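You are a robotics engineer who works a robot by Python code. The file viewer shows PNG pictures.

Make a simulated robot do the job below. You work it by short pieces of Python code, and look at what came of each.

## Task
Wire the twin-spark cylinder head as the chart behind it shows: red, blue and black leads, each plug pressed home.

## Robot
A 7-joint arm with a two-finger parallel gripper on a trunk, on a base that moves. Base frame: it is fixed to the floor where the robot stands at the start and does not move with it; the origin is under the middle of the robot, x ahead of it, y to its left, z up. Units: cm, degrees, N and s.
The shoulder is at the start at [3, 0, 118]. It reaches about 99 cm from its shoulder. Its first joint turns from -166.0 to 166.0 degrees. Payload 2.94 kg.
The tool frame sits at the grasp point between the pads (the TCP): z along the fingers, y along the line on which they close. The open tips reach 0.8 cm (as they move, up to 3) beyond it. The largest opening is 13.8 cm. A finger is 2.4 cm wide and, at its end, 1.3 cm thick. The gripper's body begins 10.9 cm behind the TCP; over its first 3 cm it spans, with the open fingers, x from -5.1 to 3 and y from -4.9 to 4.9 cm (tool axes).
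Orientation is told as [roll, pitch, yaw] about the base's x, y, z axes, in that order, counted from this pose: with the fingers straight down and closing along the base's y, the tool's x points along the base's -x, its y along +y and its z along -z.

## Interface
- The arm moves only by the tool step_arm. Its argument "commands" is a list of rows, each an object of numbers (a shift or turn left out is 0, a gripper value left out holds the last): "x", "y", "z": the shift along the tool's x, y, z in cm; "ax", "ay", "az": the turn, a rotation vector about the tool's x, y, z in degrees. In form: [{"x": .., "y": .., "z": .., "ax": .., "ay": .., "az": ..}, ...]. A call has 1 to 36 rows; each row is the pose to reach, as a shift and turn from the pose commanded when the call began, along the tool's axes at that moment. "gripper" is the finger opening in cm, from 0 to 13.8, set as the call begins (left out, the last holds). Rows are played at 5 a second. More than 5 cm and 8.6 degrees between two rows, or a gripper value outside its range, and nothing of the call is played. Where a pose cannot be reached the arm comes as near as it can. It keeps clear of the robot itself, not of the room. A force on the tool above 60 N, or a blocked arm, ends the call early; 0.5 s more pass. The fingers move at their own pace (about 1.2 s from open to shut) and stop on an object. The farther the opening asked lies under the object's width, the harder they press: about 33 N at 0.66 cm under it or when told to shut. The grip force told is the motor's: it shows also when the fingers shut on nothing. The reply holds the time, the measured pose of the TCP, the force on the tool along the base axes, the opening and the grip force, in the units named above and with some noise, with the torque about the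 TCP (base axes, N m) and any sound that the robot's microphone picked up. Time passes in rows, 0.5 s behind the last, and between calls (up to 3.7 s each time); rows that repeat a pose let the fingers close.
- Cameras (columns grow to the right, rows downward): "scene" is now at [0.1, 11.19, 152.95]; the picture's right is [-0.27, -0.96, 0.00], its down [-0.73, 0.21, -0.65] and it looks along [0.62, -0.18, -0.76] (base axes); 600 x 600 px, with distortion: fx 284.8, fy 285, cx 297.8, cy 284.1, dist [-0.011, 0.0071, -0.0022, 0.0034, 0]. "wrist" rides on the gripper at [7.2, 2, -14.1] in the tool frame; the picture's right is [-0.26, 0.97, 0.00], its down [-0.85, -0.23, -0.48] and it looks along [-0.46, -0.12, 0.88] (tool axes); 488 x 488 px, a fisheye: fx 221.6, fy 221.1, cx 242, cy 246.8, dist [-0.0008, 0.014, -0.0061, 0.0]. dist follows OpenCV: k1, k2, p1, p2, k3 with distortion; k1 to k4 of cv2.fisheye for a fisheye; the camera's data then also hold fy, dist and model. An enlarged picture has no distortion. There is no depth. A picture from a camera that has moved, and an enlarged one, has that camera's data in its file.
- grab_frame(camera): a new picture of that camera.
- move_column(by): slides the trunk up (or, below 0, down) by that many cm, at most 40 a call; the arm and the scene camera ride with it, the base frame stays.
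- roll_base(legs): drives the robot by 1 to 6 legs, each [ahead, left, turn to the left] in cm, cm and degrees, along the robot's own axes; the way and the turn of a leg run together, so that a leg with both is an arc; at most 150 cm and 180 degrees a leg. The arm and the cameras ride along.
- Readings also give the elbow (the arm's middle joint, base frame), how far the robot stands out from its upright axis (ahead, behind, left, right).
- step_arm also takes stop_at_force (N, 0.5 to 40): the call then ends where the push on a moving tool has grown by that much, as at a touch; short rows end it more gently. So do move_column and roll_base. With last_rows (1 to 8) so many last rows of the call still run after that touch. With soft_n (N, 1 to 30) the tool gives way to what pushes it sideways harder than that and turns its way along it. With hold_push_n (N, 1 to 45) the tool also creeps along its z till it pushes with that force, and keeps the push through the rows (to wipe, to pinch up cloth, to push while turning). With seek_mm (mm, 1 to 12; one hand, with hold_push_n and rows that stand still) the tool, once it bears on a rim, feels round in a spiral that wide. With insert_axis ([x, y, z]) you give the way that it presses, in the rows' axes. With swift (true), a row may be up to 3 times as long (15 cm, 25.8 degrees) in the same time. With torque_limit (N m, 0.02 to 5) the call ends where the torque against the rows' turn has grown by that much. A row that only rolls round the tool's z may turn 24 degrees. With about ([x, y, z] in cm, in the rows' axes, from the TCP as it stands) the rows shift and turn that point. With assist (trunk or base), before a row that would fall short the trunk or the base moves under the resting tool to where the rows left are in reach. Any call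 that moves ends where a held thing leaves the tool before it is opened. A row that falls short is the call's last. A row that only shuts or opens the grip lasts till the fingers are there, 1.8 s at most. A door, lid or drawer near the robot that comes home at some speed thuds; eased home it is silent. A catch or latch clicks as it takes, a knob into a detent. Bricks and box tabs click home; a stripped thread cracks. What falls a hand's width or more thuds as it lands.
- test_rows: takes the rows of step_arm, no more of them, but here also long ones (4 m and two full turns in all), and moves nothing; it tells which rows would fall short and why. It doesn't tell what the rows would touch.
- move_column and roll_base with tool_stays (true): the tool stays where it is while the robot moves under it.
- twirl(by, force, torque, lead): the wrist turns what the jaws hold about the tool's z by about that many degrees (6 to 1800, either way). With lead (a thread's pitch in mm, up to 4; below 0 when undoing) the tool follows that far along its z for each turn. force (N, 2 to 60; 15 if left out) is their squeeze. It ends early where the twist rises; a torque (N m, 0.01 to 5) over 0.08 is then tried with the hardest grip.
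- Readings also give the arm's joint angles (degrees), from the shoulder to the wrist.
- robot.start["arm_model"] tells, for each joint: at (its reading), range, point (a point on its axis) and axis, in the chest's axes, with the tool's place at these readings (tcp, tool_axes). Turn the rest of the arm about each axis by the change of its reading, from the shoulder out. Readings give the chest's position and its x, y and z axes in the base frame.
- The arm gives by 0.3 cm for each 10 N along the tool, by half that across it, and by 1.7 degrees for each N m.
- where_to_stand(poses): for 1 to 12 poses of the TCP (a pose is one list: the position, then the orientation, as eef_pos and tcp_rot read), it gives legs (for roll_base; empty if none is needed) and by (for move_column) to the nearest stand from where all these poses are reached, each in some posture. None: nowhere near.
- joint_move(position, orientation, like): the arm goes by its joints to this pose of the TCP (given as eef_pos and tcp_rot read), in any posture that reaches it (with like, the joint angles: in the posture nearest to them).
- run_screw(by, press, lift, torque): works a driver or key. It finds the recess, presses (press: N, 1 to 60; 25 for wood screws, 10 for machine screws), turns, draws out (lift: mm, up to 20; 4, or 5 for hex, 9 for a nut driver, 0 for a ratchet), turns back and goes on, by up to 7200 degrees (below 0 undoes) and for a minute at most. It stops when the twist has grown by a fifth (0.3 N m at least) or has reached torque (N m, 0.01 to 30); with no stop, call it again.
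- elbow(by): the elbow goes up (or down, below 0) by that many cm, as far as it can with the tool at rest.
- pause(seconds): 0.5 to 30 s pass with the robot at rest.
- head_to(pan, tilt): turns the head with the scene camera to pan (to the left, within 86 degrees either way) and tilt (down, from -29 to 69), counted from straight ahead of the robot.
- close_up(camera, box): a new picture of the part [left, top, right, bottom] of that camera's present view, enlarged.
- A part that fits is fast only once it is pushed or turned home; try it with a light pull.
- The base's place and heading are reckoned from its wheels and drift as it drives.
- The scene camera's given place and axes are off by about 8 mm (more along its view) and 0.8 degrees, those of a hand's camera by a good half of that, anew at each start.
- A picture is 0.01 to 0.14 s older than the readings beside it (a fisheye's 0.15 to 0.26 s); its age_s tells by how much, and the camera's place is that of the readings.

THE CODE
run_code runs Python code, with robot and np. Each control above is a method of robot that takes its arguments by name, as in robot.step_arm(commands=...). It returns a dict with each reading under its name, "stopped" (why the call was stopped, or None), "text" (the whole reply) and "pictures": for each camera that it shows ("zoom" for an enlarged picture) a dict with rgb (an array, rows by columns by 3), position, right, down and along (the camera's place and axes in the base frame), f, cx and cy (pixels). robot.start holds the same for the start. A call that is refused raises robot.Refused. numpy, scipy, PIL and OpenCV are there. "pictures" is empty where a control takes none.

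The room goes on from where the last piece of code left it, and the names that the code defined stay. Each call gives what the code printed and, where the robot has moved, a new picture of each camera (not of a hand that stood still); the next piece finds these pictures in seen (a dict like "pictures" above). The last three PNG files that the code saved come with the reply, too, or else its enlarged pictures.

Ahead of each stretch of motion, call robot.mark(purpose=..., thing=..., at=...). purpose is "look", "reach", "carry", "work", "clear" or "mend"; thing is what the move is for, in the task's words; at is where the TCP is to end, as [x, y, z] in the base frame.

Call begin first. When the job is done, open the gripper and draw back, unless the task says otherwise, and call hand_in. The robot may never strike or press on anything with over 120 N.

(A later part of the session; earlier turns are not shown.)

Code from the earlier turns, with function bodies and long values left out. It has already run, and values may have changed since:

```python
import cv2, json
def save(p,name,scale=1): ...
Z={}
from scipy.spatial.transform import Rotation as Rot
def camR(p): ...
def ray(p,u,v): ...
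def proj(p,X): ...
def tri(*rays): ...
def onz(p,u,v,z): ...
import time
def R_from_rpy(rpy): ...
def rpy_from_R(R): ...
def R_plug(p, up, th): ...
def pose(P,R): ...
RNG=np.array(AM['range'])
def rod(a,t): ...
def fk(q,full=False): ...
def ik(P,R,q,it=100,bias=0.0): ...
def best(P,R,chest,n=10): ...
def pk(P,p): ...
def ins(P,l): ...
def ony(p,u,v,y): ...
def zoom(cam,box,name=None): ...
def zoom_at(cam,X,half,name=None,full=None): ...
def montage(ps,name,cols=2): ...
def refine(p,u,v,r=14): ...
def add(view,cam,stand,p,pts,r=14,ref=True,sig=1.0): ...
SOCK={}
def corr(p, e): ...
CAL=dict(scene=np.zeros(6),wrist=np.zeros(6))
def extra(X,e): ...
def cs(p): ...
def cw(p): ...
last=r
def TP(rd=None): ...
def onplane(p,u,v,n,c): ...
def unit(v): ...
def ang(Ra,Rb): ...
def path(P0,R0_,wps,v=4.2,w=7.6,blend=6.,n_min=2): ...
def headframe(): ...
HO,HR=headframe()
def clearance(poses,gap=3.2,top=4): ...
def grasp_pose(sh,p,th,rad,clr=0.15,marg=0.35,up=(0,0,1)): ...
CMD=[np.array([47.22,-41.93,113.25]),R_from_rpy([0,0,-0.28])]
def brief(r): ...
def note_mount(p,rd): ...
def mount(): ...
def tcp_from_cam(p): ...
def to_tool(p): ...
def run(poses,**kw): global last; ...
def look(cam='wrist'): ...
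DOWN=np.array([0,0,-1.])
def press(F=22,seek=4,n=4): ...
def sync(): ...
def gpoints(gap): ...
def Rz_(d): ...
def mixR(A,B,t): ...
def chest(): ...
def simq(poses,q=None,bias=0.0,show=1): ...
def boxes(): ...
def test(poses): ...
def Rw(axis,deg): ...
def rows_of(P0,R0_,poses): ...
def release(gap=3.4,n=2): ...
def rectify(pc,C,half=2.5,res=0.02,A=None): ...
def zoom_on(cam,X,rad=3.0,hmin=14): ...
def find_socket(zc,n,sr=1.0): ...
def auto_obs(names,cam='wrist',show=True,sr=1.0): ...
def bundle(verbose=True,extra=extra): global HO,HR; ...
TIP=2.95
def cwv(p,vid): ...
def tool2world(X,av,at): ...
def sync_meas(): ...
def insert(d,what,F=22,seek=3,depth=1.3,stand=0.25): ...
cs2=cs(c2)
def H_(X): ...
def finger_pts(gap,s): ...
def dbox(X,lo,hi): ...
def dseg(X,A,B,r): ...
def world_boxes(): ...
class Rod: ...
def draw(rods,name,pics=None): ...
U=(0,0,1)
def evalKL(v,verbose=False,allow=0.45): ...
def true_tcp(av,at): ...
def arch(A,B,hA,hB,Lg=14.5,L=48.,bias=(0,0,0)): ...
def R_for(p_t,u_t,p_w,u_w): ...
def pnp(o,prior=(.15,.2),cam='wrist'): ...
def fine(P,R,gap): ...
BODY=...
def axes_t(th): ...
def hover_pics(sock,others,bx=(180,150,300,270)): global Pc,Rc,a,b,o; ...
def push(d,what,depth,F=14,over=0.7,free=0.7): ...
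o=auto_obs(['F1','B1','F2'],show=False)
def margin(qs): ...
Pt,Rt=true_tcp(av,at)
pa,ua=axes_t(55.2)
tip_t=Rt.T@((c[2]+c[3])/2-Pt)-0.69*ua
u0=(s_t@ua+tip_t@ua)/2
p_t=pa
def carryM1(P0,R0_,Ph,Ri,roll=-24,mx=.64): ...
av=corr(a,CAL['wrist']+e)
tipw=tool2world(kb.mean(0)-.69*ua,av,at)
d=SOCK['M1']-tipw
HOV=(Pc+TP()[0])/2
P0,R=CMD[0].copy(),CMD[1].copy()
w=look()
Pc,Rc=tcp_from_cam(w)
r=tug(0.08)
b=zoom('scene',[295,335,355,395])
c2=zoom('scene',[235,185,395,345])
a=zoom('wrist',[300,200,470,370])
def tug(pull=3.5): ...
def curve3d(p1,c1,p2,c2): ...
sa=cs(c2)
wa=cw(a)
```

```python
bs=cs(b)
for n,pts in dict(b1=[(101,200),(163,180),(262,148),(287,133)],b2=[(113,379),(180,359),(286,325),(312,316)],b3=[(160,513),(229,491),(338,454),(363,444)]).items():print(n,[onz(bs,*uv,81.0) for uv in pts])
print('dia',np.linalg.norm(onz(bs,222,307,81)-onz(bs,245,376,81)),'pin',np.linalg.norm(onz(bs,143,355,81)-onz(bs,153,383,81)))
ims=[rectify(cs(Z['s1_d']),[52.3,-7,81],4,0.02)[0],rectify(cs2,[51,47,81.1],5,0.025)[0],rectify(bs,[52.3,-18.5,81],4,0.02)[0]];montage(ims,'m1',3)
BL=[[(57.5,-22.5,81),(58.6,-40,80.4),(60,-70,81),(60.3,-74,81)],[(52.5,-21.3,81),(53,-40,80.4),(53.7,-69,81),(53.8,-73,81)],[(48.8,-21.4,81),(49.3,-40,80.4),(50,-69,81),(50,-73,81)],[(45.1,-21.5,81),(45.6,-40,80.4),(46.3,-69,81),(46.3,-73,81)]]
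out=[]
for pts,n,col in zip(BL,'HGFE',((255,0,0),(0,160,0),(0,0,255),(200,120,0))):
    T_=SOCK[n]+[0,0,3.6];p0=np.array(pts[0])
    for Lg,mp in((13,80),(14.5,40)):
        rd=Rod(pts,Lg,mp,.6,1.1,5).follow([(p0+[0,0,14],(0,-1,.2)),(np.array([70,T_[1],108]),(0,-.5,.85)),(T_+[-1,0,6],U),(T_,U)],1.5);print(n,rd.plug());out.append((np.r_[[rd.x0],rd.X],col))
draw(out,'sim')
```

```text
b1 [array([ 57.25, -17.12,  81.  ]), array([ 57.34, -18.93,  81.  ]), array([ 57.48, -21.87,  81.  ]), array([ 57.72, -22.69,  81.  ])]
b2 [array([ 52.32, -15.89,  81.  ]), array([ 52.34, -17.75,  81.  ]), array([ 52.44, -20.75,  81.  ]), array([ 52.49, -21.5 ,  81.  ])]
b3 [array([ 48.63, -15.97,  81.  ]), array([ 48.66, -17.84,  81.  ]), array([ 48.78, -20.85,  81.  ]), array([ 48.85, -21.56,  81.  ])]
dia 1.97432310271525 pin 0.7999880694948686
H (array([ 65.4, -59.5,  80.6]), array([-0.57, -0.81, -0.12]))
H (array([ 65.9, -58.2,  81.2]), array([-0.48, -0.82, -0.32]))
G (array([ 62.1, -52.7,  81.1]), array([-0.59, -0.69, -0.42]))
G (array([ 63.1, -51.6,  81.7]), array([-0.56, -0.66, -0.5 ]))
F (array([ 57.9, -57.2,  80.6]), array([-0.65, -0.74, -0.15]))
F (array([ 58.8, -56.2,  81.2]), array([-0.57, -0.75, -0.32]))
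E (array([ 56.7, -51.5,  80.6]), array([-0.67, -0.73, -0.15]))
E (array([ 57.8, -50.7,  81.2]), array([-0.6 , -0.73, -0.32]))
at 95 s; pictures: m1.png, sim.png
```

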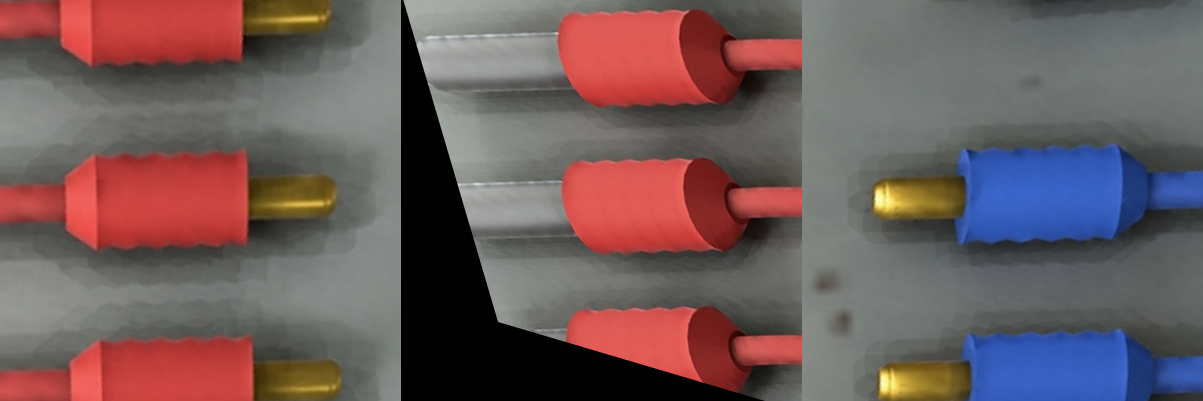

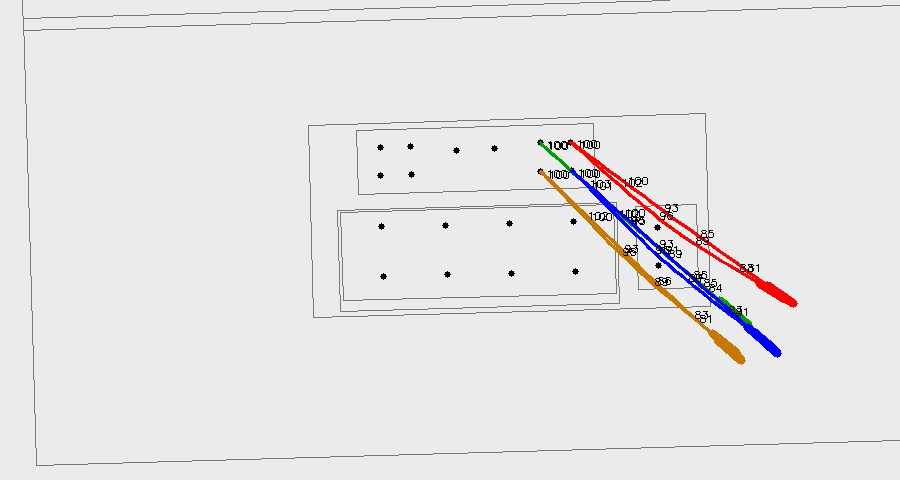

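```python
def masks(im,col):
    f=im.astype(float);R_,G_,B_=f[...,0],f[...,1],f[...,2];s=f.sum(2)+1
    gold=((R_-B_)/s>0.16)&(G_>0.62*R_)&(R_>45)
    body=((R_-G_)/s>0.2)&(G_<0.6*R_) if col=='red' else ((B_-R_)/s>0.27)&(B_>1.45*G_)
    return gold,body
def fit_round(pc,sh,p,u,col,kind='brass',show=None,half=5.5):
    """fit a round plug that lies in the plane through sh with normal u; gives shoulder, axis, tip"""
    p=unit(p);u=unit(u);sh=np.array(sh,float);res=0.02
    for it in range(2):
        w_=np.cross(p,u);im,back=rectify(pc,sh,half,res,[w_,-p]);gold,body=masks(im,col);N=im.shape[0];c=(N-1)/2
        yy,xx=np.mgrid[:N,:N];A=-(yy-c)*res;Wd=(xx-c)*res
        v=unit(sh-pc['position']);kA=-(v@p)/(v@u);kW=np.hypot(1,(v@w_)/(v@u))
        rb=0.96 if kind=='brass' else 1.08;pts=[]
        def runs(m,a0,a1,r,wt):
            for j in range(N):
                if a0<A[j,0]<a1:
                    x=np.nonzero(m[j]&(np.abs(Wd[j])<r*kW+0.75))[0]
                    if len(x)>5:
                        g=np.split(x,np.nonzero(np.diff(x)>9)[0]+1);g=max(g,key=len);wd=(g[-1]-g[0]+1)*res/kW
                        if abs(wd-2*r)<0.2:pts.append((A[j,0],(Wd[j,g[0]]+Wd[j,g[-1]])/2,wt,wd))
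        runs(body,-2.7,-0.35,rb,1.)
        nb=len(pts)
        if kind=='brass':runs(gold,0.3,1.9,0.39,1.5)
        runs(body,-4.9 if kind=='brass' else -5.4,-4.0 if kind=='brass' else -4.4,0.33,0.5)
        P_=np.array(pts);co=np.polyfit(P_[:,0],P_[:,1],1,w=P_[:,2])
        for k in range(2):
            ok=np.abs(np.polyval(co,P_[:,0])-P_[:,1])<0.08;co=np.polyfit(P_[ok,0],P_[ok,1],1,w=P_[ok,2])
        off=np.abs(Wd-np.polyval(co,A))
        if kind=='brass':
            m=gold&(off<0.15)&(A>0)&(A<3.2);ta=np.percentile(A[m],99.5)-0.2*(np.hypot(1,kA)-1)-0.2*abs(kA);sa=ta-1.8
        else:
            m=body&(off<0.12)&(A>-2)&(A<2.5);sa=np.percentile(A[m],99.5)-max(kA*rb,-kA*0.6 if kA<0 else 0);ta=sa+3.9
        sh2=sh+sa*p+np.polyval(co,sa)*w_;tip=sh+ta*p+np.polyval(co,ta)*w_
        out=im.copy()
        for q in P_[ok][::4]:cv2.circle(out,(int(c+q[1]/res),int(c-q[0]/res)),1,(255,255,0),-1)
        for a_ in(sa,ta):cv2.drawMarker(out,(int(c+np.polyval(co,a_)/res),int(c-a_/res)),(0,255,0),0,16,1)
        sh=sh2;p=unit(p+co[0]*w_)
    if show is not None:show.append(out[:,int(c)-130:int(c)+130])
    print('rows',nb,len(P_)-nb,'body width',np.round(np.median(P_[:nb,3]),2) if nb else None,end=' ')
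    return sh,p,tip
ims=[]
BP={}
for n,s in dict(b1=(57.34,-18.93),b2=(52.34,-17.75),b3=(48.66,-17.84)).items():
    BP[n]=fit_round(bs,[*s,81.],[-.03,1,0],[0,0,1],'blue',show=ims);print(n,BP[n])
montage(ims,'m1',3)
th=36
for hx in(-.04,0,.03):
    Pg,Rg,s_t=grasp_pose(BP['b1'][0],[hx,1,0],th,0.98,clr=0.2,marg=0.3);print(hx,fine(Pg,Rg,3.0),clearance([(Pg,Rg)],3)[1:3])
```

```text
rows 24 116 body width 1.74 b1 (array([ 57.36, -18.95,  81.  ]), array([-0.09,  1.  ,  0.  ]), array([ 57.2 , -17.16,  81.  ]))
rows 29 112 body width 1.73 b2 (array([ 52.38, -17.75,  81.  ]), array([-0.03,  1.  ,  0.  ]), array([ 52.32, -15.96,  81.  ]))
rows 52 113 body width 1.74 b3 (array([ 48.69, -17.84,  81.  ]), array([-0.03,  1.  ,  0.  ]), array([ 48.64, -16.05,  81.  ]))
-0.04 {'tab': 0.22, 'plate': 2.14, 'block': 2.19, 'stud': 1.46, 'bodystud': 1.62, 'body': 1.16} [((0.6, 0), ('finger', 'studs')), ((1.0, 0), ('body', 'block'))]
0 {'tab': 0.22, 'plate': 2.29, 'block': 2.48, 'stud': 1.7, 'bodystud': 1.92, 'body': 1.7} [((1.1, 0), ('body', 'studs')), ((1.1, 0), ('finger', 'studs'))]
0.03 {'tab': 0.22, 'plate': 2.4, 'block': 2.68, 'stud': 1.81, 'bodystud': 2.17, 'body': 2.09} [((1.3, 0), ('body', 'studs')), ((1.3, 0), ('finger', 'studs'))]
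at 95 s; pictures: m1.png
```

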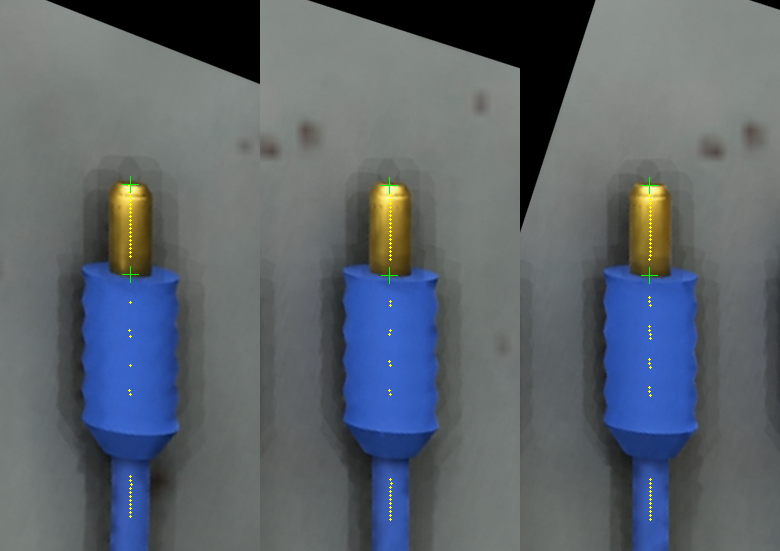

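```python
import inspect
RB=dict(brass=0.86,grey=1.02)
def fit_round(pc,sh,p,u,col,kind='brass',show=None,half=5.8):
    p=unit(p);u=unit(u);sh=np.array(sh,float);res=0.02
    for it in range(2):
        w_=np.cross(p,u);im,back=rectify(pc,sh,half,res,[w_,-p]);gold,body=masks(im,col);N=im.shape[0];c=(N-1)/2
        yy,xx=np.mgrid[:N,:N];A=-(yy-c)*res;Wd=(xx-c)*res
        v=unit(sh-pc['position']);kA=-(v@p)/(v@u);kW=np.hypot(1,(v@w_)/(v@u))
        rb=RB[kind];pts=[]
        def runs(m,a0,a1,r,wt,tol=0.17):
            for j in range(N):
                if a0<A[j,0]<a1:
                    x=np.nonzero(m[j]&(np.abs(Wd[j])<r*kW+0.75))[0]
                    if len(x)>5:
                        g=np.split(x,np.nonzero(np.diff(x)>9)[0]+1);g=max(g,key=len);wd=(g[-1]-g[0]+1)*res/kW
                        if abs(wd-2*r)<tol:pts.append((A[j,0],(Wd[j,g[0]]+Wd[j,g[-1]])/2,wt,wd))
        runs(body,-2.7,-0.35,rb,0.7)
        nb=len(pts)
        if kind=='brass':runs(gold,0.3,1.9,0.39,1.5,0.12)
        npin=len(pts)-nb
        runs(body,-4.9 if kind=='brass' else -5.4,-4.0 if kind=='brass' else -4.4,0.35,0.5,0.12)
        P_=np.array(pts);co=np.polyfit(P_[:,0],P_[:,1],1,w=P_[:,2])
        for tol in(.15,.08,.06):
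            ok=np.abs(np.polyval(co,P_[:,0])-P_[:,1])<tol;co=np.polyfit(P_[ok,0],P_[ok,1],1,w=P_[ok,2])
        off=np.abs(Wd-np.polyval(co,A))
        if kind=='brass':
            m=gold&(off<0.15)&(A>0)&(A<3.2);ta=np.percentile(A[m],99.5)-0.2*(np.hypot(1,kA)-1)-0.2*abs(kA)+.05;sa=ta-1.8
        else:
            m=body&(off<0.12)&(A>-2)&(A<2.5);sa=np.percentile(A[m],99.5)-max(-kA*rb,kA*0.6);ta=sa+3.9
        sh2=sh+sa*p+np.polyval(co,sa)*w_;tip=sh+ta*p+np.polyval(co,ta)*w_
        out=im.copy()
        for q in P_[ok][::4]:cv2.circle(out,(int(c+q[1]/res),int(c-q[0]/res)),1,(255,255,0),-1)
        for a_ in(sa,ta):cv2.drawMarker(out,(int(c+np.polyval(co,a_)/res),int(c-a_/res)),(0,255,0),0,16,1)
        sh=sh2;p=unit(p+co[0]*w_)
    if show is not None:show.append(out[:,int(c)-130:int(c)+130])
    print('[rows',nb,npin,len(P_)-nb-npin,'body',np.round(np.median(P_[:nb,3]),2) if nb else None,'pin',np.round(np.median(P_[nb:nb+npin,3]),3) if npin else None,']',end=' ')
    return sh,p,tip
def leave(gap=2.8,back=0.15):
    """relax the pull and open"""
    return run([(CMD[0]-[0,0,back],CMD[1].copy())],gripper=gap)
shb,pb,_=BP['b1'];shb=np.array([shb[0],shb[1],80.9])
Pg,Rg,s_t=grasp_pose(shb,[-.06,1,0],th,0.9,clr=0.2,marg=0.3)
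P0,Rn=CMD[0].copy(),CMD[1].copy()
wps=[(P0+[-3.5,0,4],Rw([0,1,0],8)@Rn),(np.array([58,-31,99.]),mixR(Rn,Rg,.72)),(Pg+[-1,-1,10],Rg),(Pg+[0,0,2.2],Rg)]
ps=path(*CMD,wps);qs=simq(ps,show=3);print(len(ps),margin(qs),clearance(ps[1:],2.8),ang(Rn,Rg));test(ps+[(Pg,Rg)])
```

```text
0 [ 67. -40.  90.] [ 34.  47. -22. 135. -57. -65.  11.] 0.0 elbow [ 50. -32. 140.]
3 [ 63. -39.  94.] [ 29.  30. -25. 138. -75. -44.  40.] 0.0 elbow [ 45. -27. 148.]
6 [ 62. -37.  96.] [  24.   24.  -27.  134. -105.  -36.   91.] 0.0 elbow [ 43. -24. 150.]
9 [ 60. -34.  97.] [  16.   25.  -34.  128. -128.  -48.  131.] 0.0 elbow [ 44. -22. 150.]
12 [ 59. -32.  98.] [  14.   30.  -37.  121. -135.  -64.  154.] 0.0 elbow [ 46. -22. 148.]
15 [ 57. -28.  96.] [  16.   40.  -35.  117. -133.  -76.  168.] 0.0 elbow [ 51. -24. 144.]
18 [ 57. -23.  92.] [  10.   58.  -41.  114. -121.  -90.  172.] 0.0 elbow [ 58. -23. 135.]
21 [ 58. -22.  85.] [  11.   67.  -36.  110. -116.  -87.  171.] 0.0 elbow [ 60. -24. 130.]
22 (array([130.,  51., 106.,   8.,  29.,  25.,   0.]), np.float64(18.0)) [((0.7, 20), ('body', 'block')), ((0.8, 20), ('finger', 'studs')), ((1.4, 20), ('body', 'studs')), ((1.7, 4), ('finger', 'head'))] 130.83352230620807
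TEST: every row is in reach
at 95 s; pictures: scene, wrist
```

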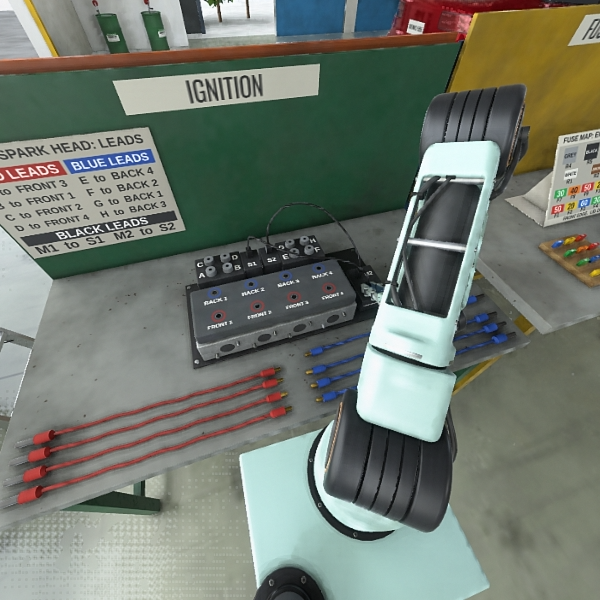

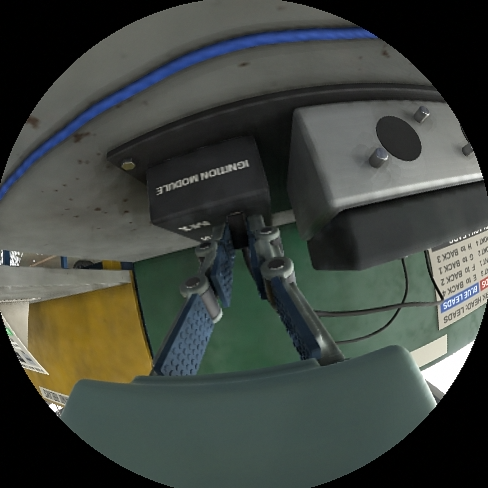

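```python
def ikw(P,R,seed):
    c,A=chest();q,e=ik(A.T@(P-c),A.T@R,seed,80);assert e<0.1,e;return q
def fkw(q):
    c,A=chest();p,R=fk(q);return A@p+c,A@R
def jvia(qa,qb,ts=(.25,.5,.75),lift=0):
    out=[]
    for t in ts:
        P,R=fkw(qa+(qb-qa)*t);out.append((P+[0,0,lift*4*t*(1-t)],R))
    return out
A_=(P0+[-3.5,0,4.5],Rw([0,1,0],8)@Rn);B_=(Pg+[-1,-1,10],Rg)
qa=simq(path(*CMD,[A_]),show=0)[-1];qb=ikw(*B_,[43,40,10,127,50,46,10]);print(qa.round(),qb.round())
mid=jvia(qa,qb,lift=3);print([x[0].round() for x in mid])
wps=[A_]+mid+[B_,(Pg+[0,0,2.2],Rg)]
ps=path(*CMD,wps);qs=simq(ps,show=3);print(len(ps),margin(qs),clearance(ps[1:],2.8));test(ps+[(Pg,Rg)])
```

```text
[ 32.  37. -26. 138. -65. -57.  18.] [ 47.  46.   3. 115.  34.  68.  15.]
[array([ 58., -51.,  89.]), array([ 50., -49.,  86.]), array([ 49., -37.,  86.])]
0 [ 67. -40.  90.] [ 34.  47. -22. 135. -57. -66.  11.] 0.0 elbow [ 50. -32. 140.]
3 [ 62. -44.  92.] [ 29.  36. -28. 138. -60. -46.  23.] 0.0 elbow [ 47. -28. 146.]
6 [ 58. -50.  89.] [ 26.  37. -29. 134. -53. -27.  34.] 0.0 elbow [ 48. -27. 145.]
9 [ 53. -50.  87.] [ 43.  34.  -7. 130. -66.   1.  58.] 0.0 elbow [ 44. -31. 146.]
12 [ 50. -45.  86.] [ 66.  38.  21. 126. -47.  28.  50.] 0.0 elbow [ 38. -37. 144.]
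15 [ 49. -38.  86.] [ 72.  44.  30. 122. -29.  42.  47.] 0.0 elbow [ 37. -40. 142.]
18 [ 52. -30.  89.] [ 77.  50.  38. 117. -12.  54.  46.] 0.0 elbow [ 35. -43. 139.]
21 [ 57. -23.  91.] [ 79.  59.  43. 114.  -0.  58.  47.] 0.0 elbow [ 35. -46. 134.]
24 [ 58. -22.  85.] [ 75.  68.  39. 110.  -3.  53.  45.] 0.0 elbow [ 38. -48. 129.]
25 (array([ 84.,  50., 104.,   9.,  98.,  49., 114.]), np.float64(16.0)) [((0.7, 23), ('body', 'block')), ((0.8, 23), ('finger', 'studs')), ((1.4, 23), ('body', 'studs')), ((1.9, 23), ('finger', 'block'))]
TEST: every row is in reach
at 95 s; pictures: scene, wrist
```

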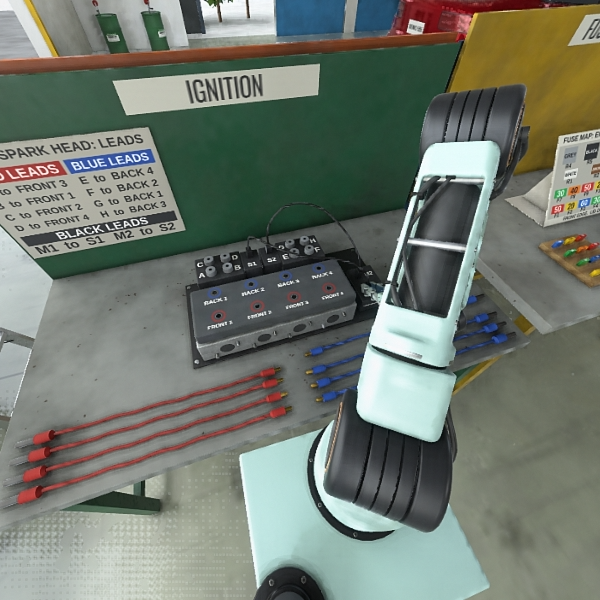

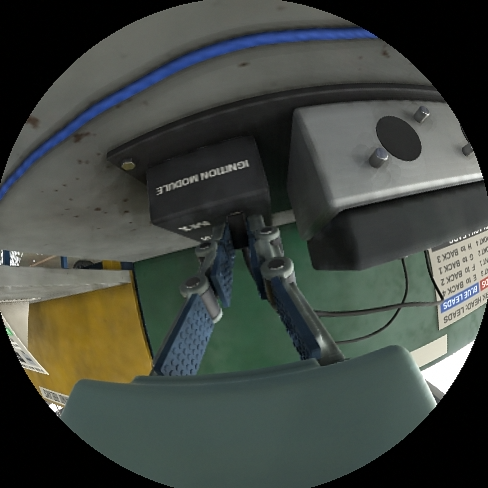

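```python
def route(pre,midP,post,t=0.5,want=None,gap=2.8,v=4.0,w=7.2,amps=(0,15,30),ntry=None,minclr=1.0):
    """choose the lean at the middle waypoint for least joint travel and good margins"""
    Ra=(pre[-1][1] if pre else CMD[1]);Rb=post[0][1];best_=None
    offs=[np.zeros(3)]+[a_*np.array([np.cos(f),np.sin(f),0]) for a_ in amps[1:] for f in np.arange(0,6.28,np.pi/4)]
    for of in offs:
        Rm=Rot.from_rotvec(np.radians(of)).as_matrix()@mixR(Ra,Rb,t)
        ps=path(*CMD,list(pre)+[(np.array(midP,float),Rm)]+list(post),v=v,w=w);q=np.array(simq(ps,show=0));qq=np.r_[[last['joint angles']],q]
        m=np.minimum(q-RNG[:,0],RNG[:,1]-q).min(0);dq=np.abs(np.diff(qq,axis=0))
        cost=dq.sum()+8*len(ps)+30*np.maximum(12-m,0).sum()+10*np.maximum(dq.max(1)-16,0).sum()+(0 if want is None else np.abs(q[-1]-want).sum()*1.5)
        if best_ is None or cost<best_[0]:
            cl=clearance(ps[3:-3],gap,1)
            if not cl or cl[0][0][0]>=minclr or best_ is None:best_=(cost+(0 if not cl or cl[0][0][0]>=minclr else 1000),ps,of,q)
    cost,ps,of,q=best_;print('route',round(cost),'lean',of.round(),'rows',len(ps),'margins',margin(q),'end',q[-1].round(),clearance(ps[1:],gap,3))
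    return ps
t0=time.time()
ps=route([A_],[58,-36,98],[B_,(Pg+[0,0,2.2],Rg)],want=[43,55,10,120,50,46,10],amps=(0,15,30,42));print(time.time()-t0)
qs=simq(ps,show=3)
```

```text
route 1328 lean [-42.   0.   0.] rows 26 margins (array([130.,  59.,  95.,   0., 102.,  39., 149.]), np.float64(14.0)) end [ 28.  59. -16. 110.  51.  72.  -0.] [((0.7, 24), ('body', 'block')), ((0.8, 24), ('finger', 'studs')), ((1.4, 24), ('body', 'studs'))]
5.974257469177246
0 [ 67. -40.  90.] [ 34.  47. -22. 135. -57. -66.  11.] 0.0 elbow [ 50. -32. 140.]
3 [ 63. -39.  95.] [ 24.  28. -27. 145. -55. -44.  22.] 0.0 elbow [ 45. -25. 148.]
6 [ 60. -38.  96.] [  4.  16. -31. 147. -27. -16.  21.] 2.0 elbow [ 40. -18. 152.]
9 [ 58. -35.  98.] [-25.  16. -52. 143.  -2.   9.  17.] 0.0 elbow [ 39. -13. 152.]
12 [ 58. -33.  97.] [ -3.  18. -34. 134.  15.  29.   9.] 0.0 elbow [ 41. -16. 152.]
15 [ 57. -30.  95.] [  8.  25. -28. 126.  28.  47.   3.] 0.0 elbow [ 45. -20. 149.]
18 [ 57. -27.  94.] [ 17.  35. -25. 120.  38.  62.   2.] 0.0 elbow [ 49. -24. 146.]
21 [ 57. -24.  93.] [ 25.  45. -21. 116.  45.  75.   3.] 0.0 elbow [ 52. -28. 141.]
24 [ 57. -22.  86.] [ 28.  58. -17. 111.  50.  73.   0.] 0.0 elbow [ 55. -31. 135.]
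25 [ 58. -22.  85.] [ 28.  59. -16. 110.  51.  72.  -0.] 0.0 elbow [ 55. -32. 134.]
at 95 s; pictures: none, as the robot has not moved
```

```python
A_=(P0+[-2.5,-.5,5],Rw([0,1,0],10)@Rn)
for mp_ in([61,-44,99],[58,-46,97],[62,-48,100]):
    ps=route([A_],mp_,[B_,(Pg+[0,0,2.2],Rg)],want=[43,55,10,120,50,46,10],amps=(0,20,32,44))
```

```text
route 1004 lean [-44.   0.   0.] rows 26 margins (array([111.,  60., 118.,   6., 100.,  51., 130.]), np.float64(10.0)) end [ 52.  58.  11. 110.  29.  58.  18.] [((0.7, 24), ('body', 'block')), ((0.8, 24), ('finger', 'studs')), ((1.4, 24), ('body', 'studs'))]
route 1053 lean [-44.   0.   0.] rows 26 margins (array([105.,  59., 115.,   6.,  99.,  51., 132.]), np.float64(13.0)) end [ 57.  59.  17. 110.  24.  56.  22.] [((0.7, 24), ('body', 'block')), ((0.8, 24), ('finger', 'studs')), ((1.4, 24), ('body', 'studs'))]
route 1069 lean [-44.   0.   0.] rows 26 margins (array([ 94.,  55., 115.,   9.,  98.,  51., 115.]), np.float64(17.0)) end [ 67.  63.  28. 110.  11.  54.  34.] [((0.7, 24), ('body', 'block')), ((0.8, 24), ('finger', 'studs')), ((1.4, 24), ('body', 'studs'))]
at 95 s; pictures: none, as the robot has not moved
```

```python
robot.mark(purpose='clear',thing='black lead plug in M1',at=[float(x) for x in A_[0]])
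ps=route([A_],[61,-44,99],[B_,(Pg+[0,0,2.2],Rg)],want=[43,55,10,120,50,46,10],amps=(0,44))
def pregrasp_look(sh,p,col,kind='brass',u=(0,0,1)):
    global a,Pc,Rc,Pt,Rt
    w=look();Pc,Rc=tcp_from_cam(w);a=zoom_on('wrist',np.array(sh)-1.2*unit(p),4.6);aw=cw(a);ims=[]
    f=fit_round(aw,sh,p,u,col,kind,show=ims);Pt,Rt=true_tcp(aw,to_tool(a));print(f,'tcp err',Pt-CMD[0],np.array(last['eef_pos'])-CMD[0]);montage([a,ims[0]],'m1');return f
if test(ps):
    leave(2.9,0.35)
    robot.mark(purpose='reach',thing='blue lead, brass plug',at=[float(x) for x in Pg])
    r=run(ps)
    f=pregrasp_look(shb,pb,'blue')
```

```text
route 1004 lean [-44.   0.   0.] rows 26 margins (array([111.,  60., 118.,   6., 100.,  51., 130.]), np.float64(10.0)) end [ 52.  58.  11. 110.  29.  58.  18.] [((0.7, 24), ('body', 'block')), ((0.8, 24), ('finger', 'studs')), ((1.4, 24), ('body', 'studs'))]
TEST: every row is in reach
t 95.3 P [67.88, -40.41, 89.27] rpy [0.8, -55.3, 1.0] F [-0.1, -0.1, -1.4] gap 2.88 0.1 q [ 34.  50. -20. 133. -55. -69.  10.] err [0.06 0.08 0.59] 0.47 chest [24.15, -15.24, 118.03]
  > joints allow a turn about the tool's z of: [340.0, -240.0]
t 101.0 P [57.6, -22.47, 85.84] rpy [0.4, 54.5, -86.0] F [-0.4, 0.7, 0.4] gap 2.88 0.0 q [ 53.  58.  13. 110.  28.  59.  19.] err [ 0.03 -0.13  0.74] 0.6 chest [24.0, -15.24, 118.24]
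  > joints allow a turn about the tool's z of: [180.0, -260.0]
[rows 117 0 44 body 1.69 pin None ] (array([ 57.59, -18.76,  80.9 ]), array([-0.09,  1.  ,  0.  ]), array([ 57.43, -16.97,  80.9 ])) tcp err [0.06 0.22 0.71] [ 0.03 -0.13  0.74]
at 101 s; pictures: scene, wrist, m1.png
```

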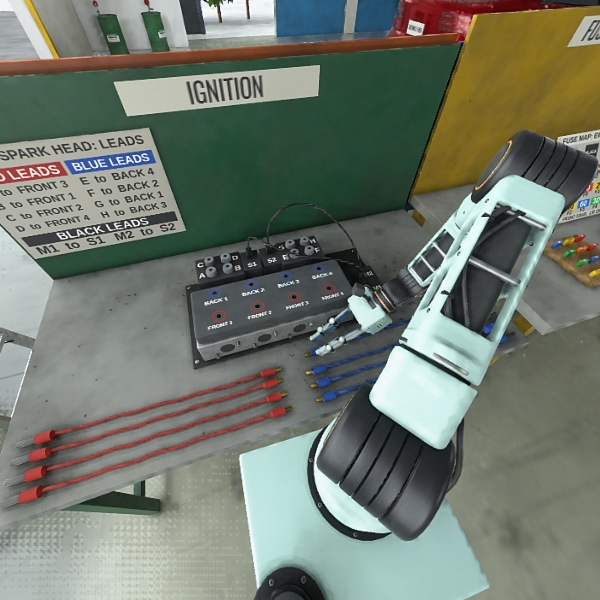

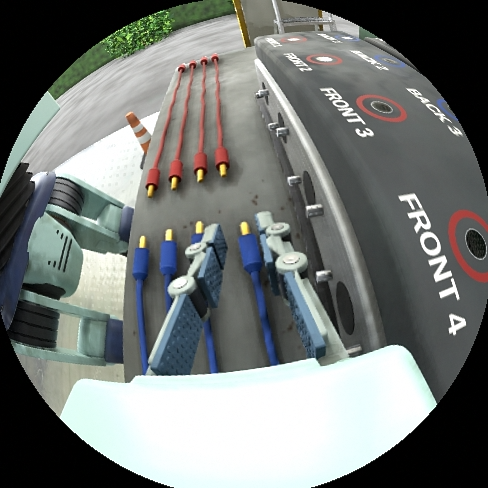

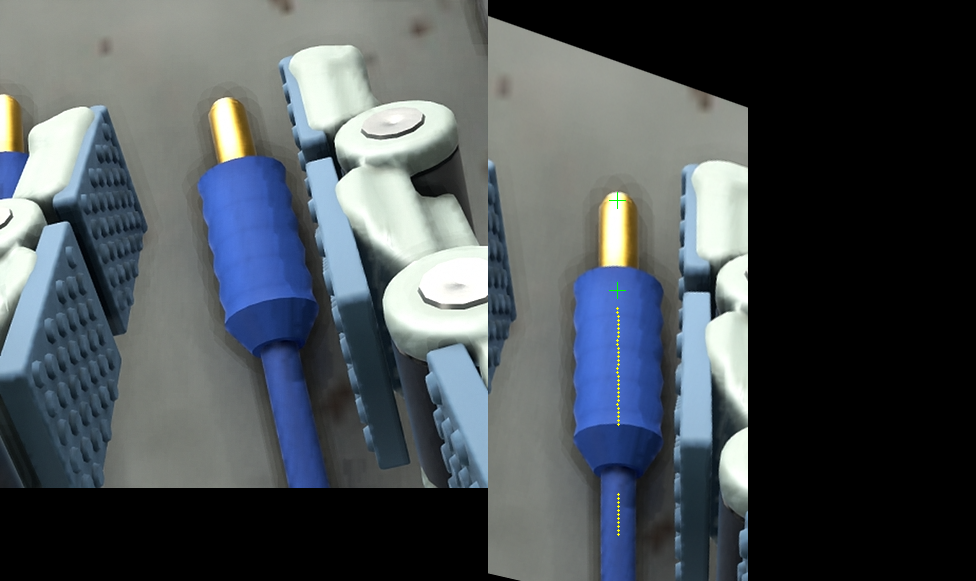

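```python
def masks(im,col):
    f=im.astype(float);R_,G_,B_=f[...,0],f[...,1],f[...,2];s=f.sum(2)+1
    gold=(((R_-B_)/s>0.14)|((R_>235)&(R_-B_>45)))&(G_>0.62*R_)&(R_>40)
    gold=cv2.morphologyEx(gold.astype(np.uint8),cv2.MORPH_CLOSE,np.ones((5,27),np.uint8))>0
    body=((R_-G_)/s>0.2)&(G_<0.6*R_) if col=='red' else ((B_-R_)/s>0.27)&(B_>1.45*G_)
    return gold,body
def resync(Pcam=None,Rcam=None):
    if Pcam is None: Pcam,Rcam=tcp_from_cam(look())
    P,R=TP();CMD[0]=(P+Pcam)/2
    Rm=Rot.from_matrix(np.array([R,Rcam])).mean().as_matrix();CMD[1]=mixR(CMD[1],Rm,0.7)
def grip_round(sh,p,col,th,kind='brass',side=0.0,u=(0,0,1),marg=0.3,clr=0.18):
    """from the pre-grasp, with the plug as the wrist camera saw it: go down, close, measure the grip"""
    global Pg,Rg,s_t,tip_t,p_t,pa,ua,u0,a,Pc,Rc
    rad=0.9 if kind=='brass' else 1.05
    resync(Pc,Rc);dz=CMD[0][2]-Pt[2];sh=np.array(sh)
    Pg,Rg,_=grasp_pose(sh,p,th,rad,clr=clr,marg=marg,up=u);Pg=Pg+side*Rg[:,1]
    tgt=CMD[0]+(Pg-Pt)*[1,1,0];tgt[2]=Pg[2];P0,R0_=CMD[0].copy(),CMD[1].copy();h=P0[2]-tgt[2]
    ps=[(P0+(tgt-P0)*[s,s,t],mixR(R0_,Rg,s)) for s,t in((.6,.12),(1,.3),(1,.48),(1,.65),(1,.8),(1,.92),(1,1))]
    r=run(ps,stop_at_force=5)
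    if r['stopped']:
        if r['eef_pos'][2]-tgt[2]>0.45:print('BLOCKED');look();a=zoom('wrist',[180,170,310,300]);save(a,'a.png');return False
        CMD[0]=CMD[0]+[0,0,0.12]
    r=run([(CMD[0].copy(),CMD[1].copy())]*2,gripper=0.0)
    w=look();Pc,Rc=tcp_from_cam(w);resync(Pc,Rc);Pg,Rg=CMD[0].copy(),CMD[1].copy()
    ua=Rg.T@unit(u);ua[1]=0;ua=unit(ua);pa=np.cross([0,1,0],ua)*-1;pa*=np.sign(pa[2])
    s0=Rg.T@(sh-Pg);s0[1]=0;u0=(Rg.T@(sh-Pg))@ua
    inhand(s0,pa,col,kind);return True
def inhand(s0,p0,col,kind,extra=None):
    global s_t,p_t,tip_t,a
    a=zoom('wrist',[178,150,302,300] if kind=='brass' else [165,125,315,300]);at=to_tool(a);ims=[]
    s_t,p_t,tip_t=fit_round(at,s0,p0,ua,col,kind,show=ims)
    print('in hand: shoulder a %.2f y %.2f u %.2f tip y %.2f skew %.1f lead %.2f'%(s_t@pa,s_t[1],s_t@ua,tip_t[1],np.degrees(np.arcsin(p_t[1])),1.2*pa[0]+TIP*pa[2]))
    montage([a,ims[0]]+(extra or []),'m1',3 if extra else 2)
ok=grip_round(f[0],f[1]*[.85,1,1],'blue',36)
```

```text
t 102.6 P [57.87, -22.41, 82.73] rpy [0.0, 54.1, -85.8] F [-0.6, 0.0, 3.0] gap 2.88 0.0 q [ 52.  62.  12. 107.  28.  57.  18.] err [ 0.03 -0.08 -0.15] 0.26 chest [24.01, -15.25, 118.24]
  > joints allow a turn about the tool's z of: [180.0, -260.0]
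t 103.6 P [57.83, -22.43, 82.69] rpy [0.1, 54.1, -85.8] F [-0.5, -0.5, 0.6] gap 1.79 32.8 q [ 52.  63.  12. 107.  28.  57.  18.] err [-0.01 -0.1  -0.19] 0.34 chest [24.01, -15.24, 118.24]
  > mean force: [-0.15, 0.35, 1.81]
  > joints allow a turn about the tool's z of: [180.0, -260.0]
[rows 91 56 42 body 1.73 pin 0.749 ] in hand: shoulder a 3.33 y -0.01 u -1.72 tip y 0.10 skew 3.5 lead 3.09
at 104 s; pictures: scene, wrist, m1.png
```

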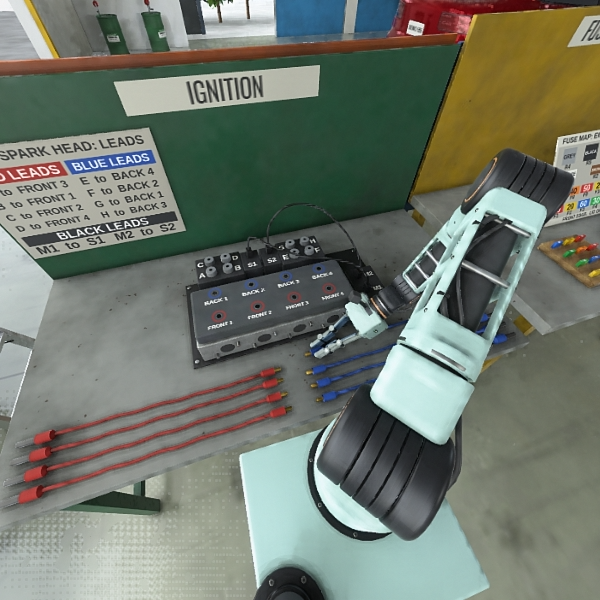

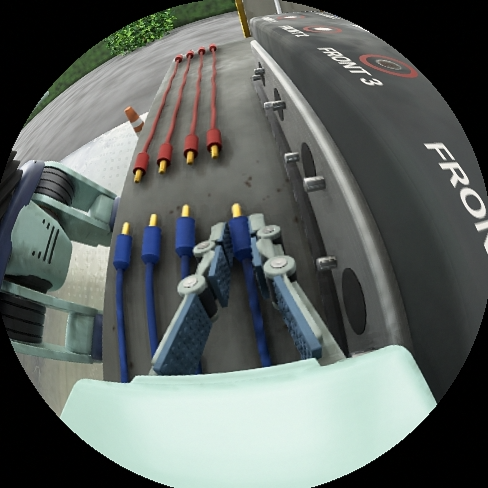

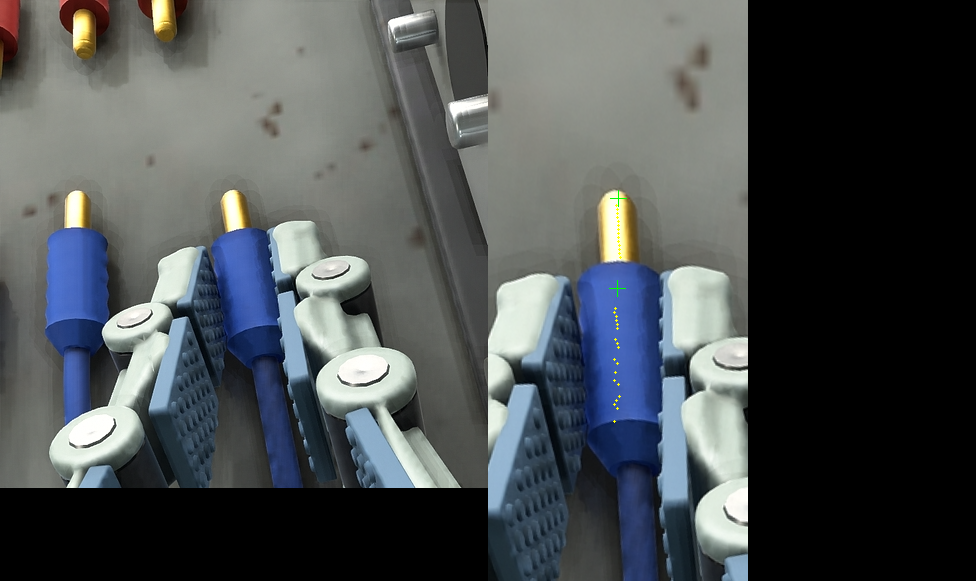

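```python
_src=None
def fit_pin(pc,sh,p,u,col,show=None,half=6.2):
    """in-hand fit from the brass pin and the cable just behind the plug"""
    p=unit(p);u=unit(u);sh=np.array(sh,float);res=0.02;w_=np.cross(p,u)
    im,back=rectify(pc,sh,half,res,[w_,-p]);gold,body=masks(im,col);N=im.shape[0];c=(N-1)/2
    yy,xx=np.mgrid[:N,:N];A=-(yy-c)*res;Wd=(xx-c)*res;v=unit(sh-pc['position']);kA=-(v@p)/(v@u);kW=np.hypot(1,(v@w_)/(v@u))
    m=gold&(np.abs(Wd)<0.7)&(A>0)&(A<3.2);top=np.percentile(A[m],99.7);ta=top-0.2*(np.hypot(1,kA)-1)-0.2*abs(kA)+.05;sa=ta-1.8
    def rows(m,a0,a1,lo,hi,span):
        o=[]
        for j in range(N):
            if a0<A[j,0]<a1:
                x=np.nonzero(m[j]&(np.abs(Wd[j])<span))[0]
                if len(x)>5:
                    g=max(np.split(x,np.nonzero(np.diff(x)>6)[0]+1),key=len);wd=(g[-1]-g[0]+1)*res/kW
                    if lo<wd<hi:o.append((A[j,0],(Wd[j,g[0]]+Wd[j,g[-1]])/2,wd))
        return np.array(o)
    pin=rows(gold,top-1.3,top-0.45,.62,.9,.9);cab=rows(body,sa-4.6,sa-3.85,.55,.85,.85)
    a1,w1=np.median(pin[:,0]),np.median(pin[:,1])
    sl=(w1-np.median(cab[:,1]))/(a1-np.median(cab[:,0])) if len(cab)>8 else 0.
    sl=float(np.clip(sl,-.12,.12));f_=lambda a_:w1+sl*(a_-a1)
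    out=im.copy()
    for a_ in(ta,sa,sa-3,sa-4.2):cv2.drawMarker(out,(int(round(c+f_(a_)/res)),int(round(c-a_/res))),(0,255,0),0,14,1)
    if show is not None:show.append(out[60:,int(c)-110:int(c)+110])
    print('[pin rows',len(pin),'width',np.median(pin[:,2]).round(3),'cable rows',len(cab),']',end=' ')
    return sh+sa*p+f_(sa)*w_,unit(p+sl*w_),sh+ta*p+f_(ta)*w_
def inhand(s0,p0,col,kind,extra=None):
    global s_t,p_t,tip_t,a
    a=zoom('wrist',[178,160,302,300]);at=to_tool(a);ims=[]
    s0=s0+ua*(u0-s0@ua);s0[1]=0
    s_t,p_t,tip_t=fit_pin(at,s0,pa,ua,col,show=ims)
    print('in hand: shoulder a %.2f y %.2f u %.2f tip y %.2f skew %.1f lead %.2f'%(s_t@pa,s_t[1],s_t@ua,tip_t[1],np.degrees(np.arcsin(p_t[1])),1.2*pa[0]+TIP*pa[2]))
    montage([a,ims[0]]+(extra or []),'m1',3 if extra else 2)
u0=-1.79;inhand(s_t,pa,'blue','brass')
def hover_pose(sock,lean=None,h=2.0):
    Ri=R_for(p_t,ua,DOWN,-HR[:,0] if lean is None else lean);return SOCK[sock]+[0,0,h]-Ri@tip_t,Ri
def tipat(X,R): return (np.array(X,float)-R@tip_t,R)
Ph,Ri=hover_pose('H');P0=CMD[0].copy();y=SOCK['H'][1]
wps=[(P0+[-1,0,9],Rg),tipat([60,-22,103],mixR(Rg,Ri,.4)),tipat([76,y,105],mixR(Rg,Ri,.85)),tipat([85.5,y,98],Ri),(Ph,Ri)]
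ps=path(*CMD,wps,v=3.8);qs=simq(ps,show=3);print(len(ps),margin(qs),clearance(ps[1:],1.8))
BLK=np.array([(88,-8.8,94.7),(87.2,-9.3,99.4),(84.3,-10.3,102),(77,-18.2,100.9),(75.4,-24,99),(74.8,-28.9,98),(72.8,-35.1,96.2),(70.3,-39.5,92.5),(69.9,-40.3,88.7)])
BLK2=np.array([(88.2,-14.8,94.7),(87.8,-15,99.8),(88.9,-17.1,104.4),(89.2,-21.6,106.8),(88.5,-26.6,106.3),(86.2,-31,104.6),(81,-36.5,99),(77,-39.5,93),(75.9,-40.2,88.7)])
def cabclear(poses,cables,gap=1.8):
    pts=np.r_[finger_pts(gap,1)[::3],finger_pts(gap,-1)[::3],BODY,gpoints(gap)['cam'],[tip_t-p_t*k for k in range(6)]];out=[]
    for C_ in cables:
        out.append(min((round(min(dseg(pts@R.T+P,C_[j],C_[j+1],.35) for j in range(len(C_)-1)),1),i) for i,(P,R) in enumerate(poses)))
    return out
print(cabclear(ps+[(Ph-[0,0,3.8],Ri)],[BLK,BLK2]))
```

```text
[pin rows 43 width 0.753 cable rows 11 ] in hand: shoulder a 3.39 y 0.06 u -1.79 tip y 0.04 skew -0.7 lead 3.09
0 [ 58. -22.  84.] [ 52.  60.  12. 108.  28.  58.  18.] 0.0 elbow [ 48. -41. 133.]
3 [ 57. -23.  94.] [ 53.  44.  14. 116.  27.  63.  19.] 0.0 elbow [ 44. -37. 142.]
6 [ 59. -24. 101.] [ 52.  27.  18. 118.  23.  62.  13.] 0.0 elbow [ 40. -30. 149.]
9 [ 62. -26. 107.] [ 52.  14.  22. 118.  20.  60.   4.] 0.0 elbow [ 35. -24. 152.]
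12 [ 68. -26. 109.] [ 49.  11.  25. 117.  17.  49.  -5.] 0.0 elbow [ 35. -22. 153.]
15 [ 74. -27. 110.] [ 48.  11.  29. 118.  15.  34. -18.] 0.0 elbow [ 35. -21. 153.]
18 [ 82. -27. 104.] [ 41.  23.  28. 117.   8.  10. -24.] 0.0 elbow [ 41. -25. 150.]
21 [ 87. -27. 101.] [ 33.  32.  22. 110.   5.   6. -24.] 0.0 elbow [ 46. -26. 147.]
22 (array([111.,  58., 117.,  28., 136.,  52., 148.]), np.float64(8.0)) [((1.7, 0), ('finger', 'studs')), ((2.2, 0), ('body', 'block')), ((2.6, 0), ('body', 'head')), ((2.8, 0), ('finger', 'block'))]
[(np.float64(4.3), 22), (np.float64(0.1), 21)]
at 104 s; pictures: m1.png
```

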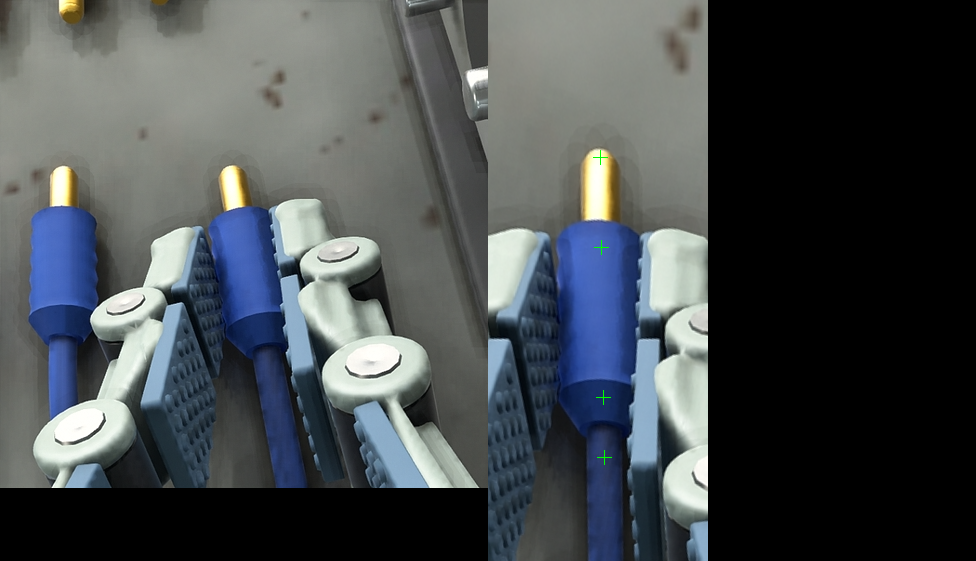

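```python
def hover_brass(sock,others,col):
    global a,b,o,Pc,Rc,d,HOV,av,tipw
    w=look();Pc,Rc=tcp_from_cam(w);HOV=(Pc+TP()[0])/2
    o=auto_obs([sock]+others,show=True,sr=0.8)
    look('scene');b=zoom_at('scene',SOCK[sock]+[0,0,2],16);bb=cv2.resize(np.asarray(b['rgb']).astype(np.uint8),(488,488),interpolation=cv2.INTER_AREA)
    inhand(s_t,pa,col,'brass',[bb])
    e=pnp(o);av=corr(a,CAL['wrist']+e);tipw=tool2world(tip_t,av,to_tool(a));d=SOCK[sock]-tipw;print('d',d,'plug axis',Rc@p_t,'scene px of tip',proj(cs(b),tipw)*488/600)
if test(ps):
    robot.mark(purpose='carry',thing='blue lead plug to H',at=[float(x) for x in Ph-[0,0,3.8]])
    r=run(ps)
    if not r['stopped']:hover_brass('H',['E','F','G'],'blue')
```

```text
TEST: every row is in reach
t 108.4 P [87.43, -26.69, 100.77] rpy [0.7, -35.8, 1.4] F [0.4, 0.1, -0.1] gap 1.79 33.0 q [ 32.  32.  21. 110.   5.   6. -24.] err [-0.03  0.15  0.09] 0.29 chest [24.14, -15.19, 118.06]
  > joints allow a turn about the tool's z of: [260.0, -220.0]
H 112 [0.15 0.05]; E 115 [0.02 0.02]; F 115 [ 0.02 -0.02]; G 109 [ 0.06 -0.  ]; 
[pin rows 43 width 0.733 cable rows 34 ] in hand: shoulder a 3.41 y 0.06 u -1.79 tip y 0.09 skew 1.1 lead 3.09
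view err [-0.01 -0.03  0.04  0.05 -0.03  0.03] res 1.6
d [ 0.13 -0.25 -2.02] plug axis [-0.    0.03 -1.  ] scene px of tip [179.18 224.69]
at 109 s; pictures: scene, wrist, obs.png, m1.png
```

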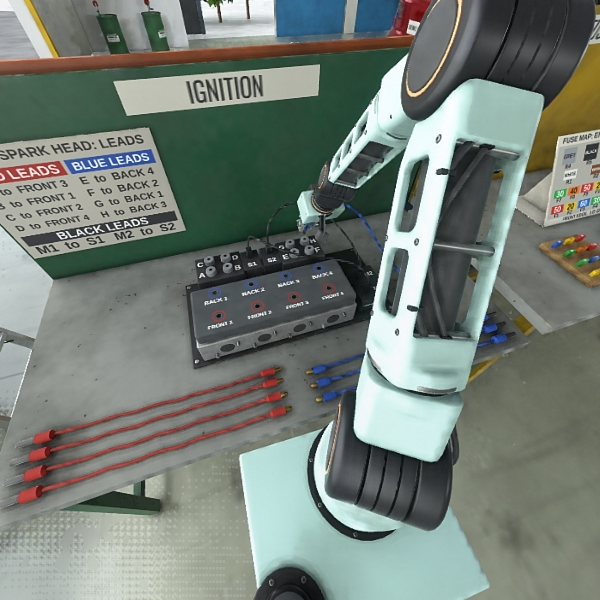

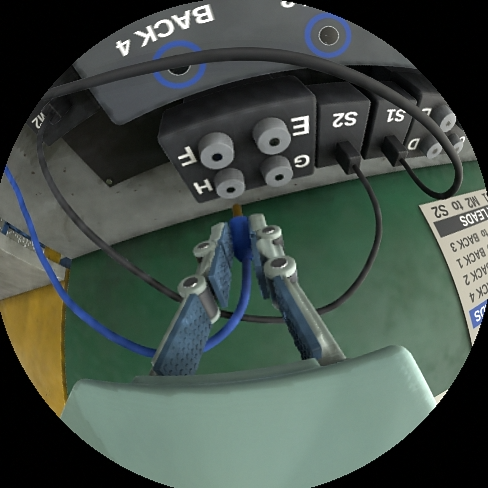

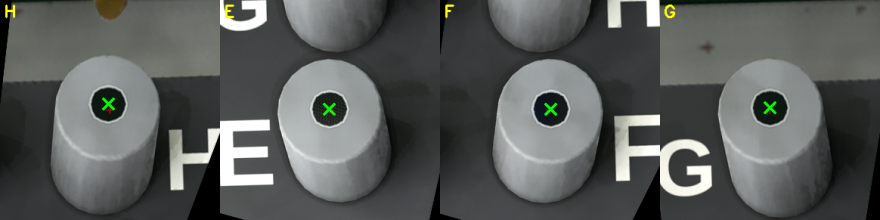

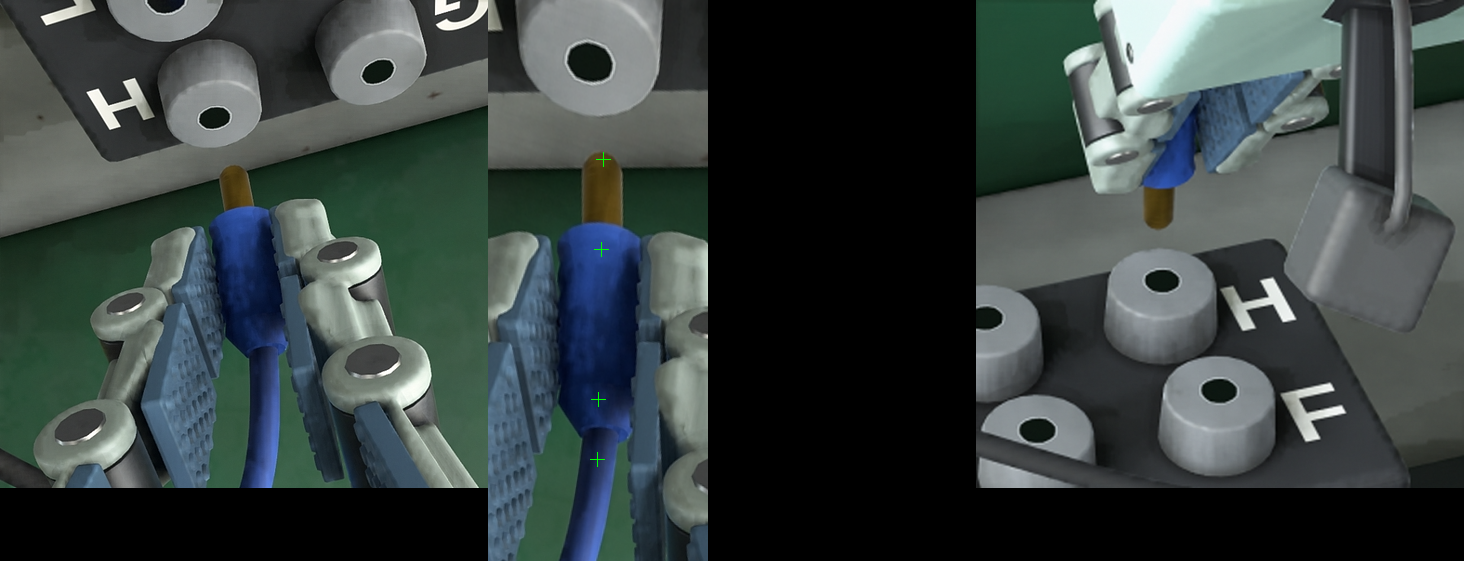

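```python
bs=cs(b);k_=600/488
def ray_pt(pc,X): 
    o_=np.array(pc['position']);return o_,unit(X-o_)
ob=o['H'];hw=ray(corr(ob[3],CAL['wrist']+pnp(o)),ob[5],ob[6])
Hh=tri(hw,ray(bs,186*k_,281*k_));Tt=tri(ray_pt(av,tipw),ray(bs,182*k_,224*k_));print(Hh,SOCK['H'],Tt,tipw,Hh[0]-Tt[0])
Hz=hw[0]+hw[1]*(SOCK['H'][2]-hw[0][2])/hw[1][2];print(Hz-tipw)
```

```text
view err [-0.01 -0.03  0.04  0.05 -0.03  0.03] res 1.6
(array([ 88.87, -26.58,  93.85]), [0.04, 0.04]) [ 89.24 -26.68  93.49] (array([ 88.82, -26.4 ,  95.75]), [0.01, 0.01]) [ 89.11 -26.43  95.51] [ 0.05 -0.17 -1.9 ]
[ 0.21 -0.2  -2.02]
at 109 s; pictures: none, as the robot has not moved
```

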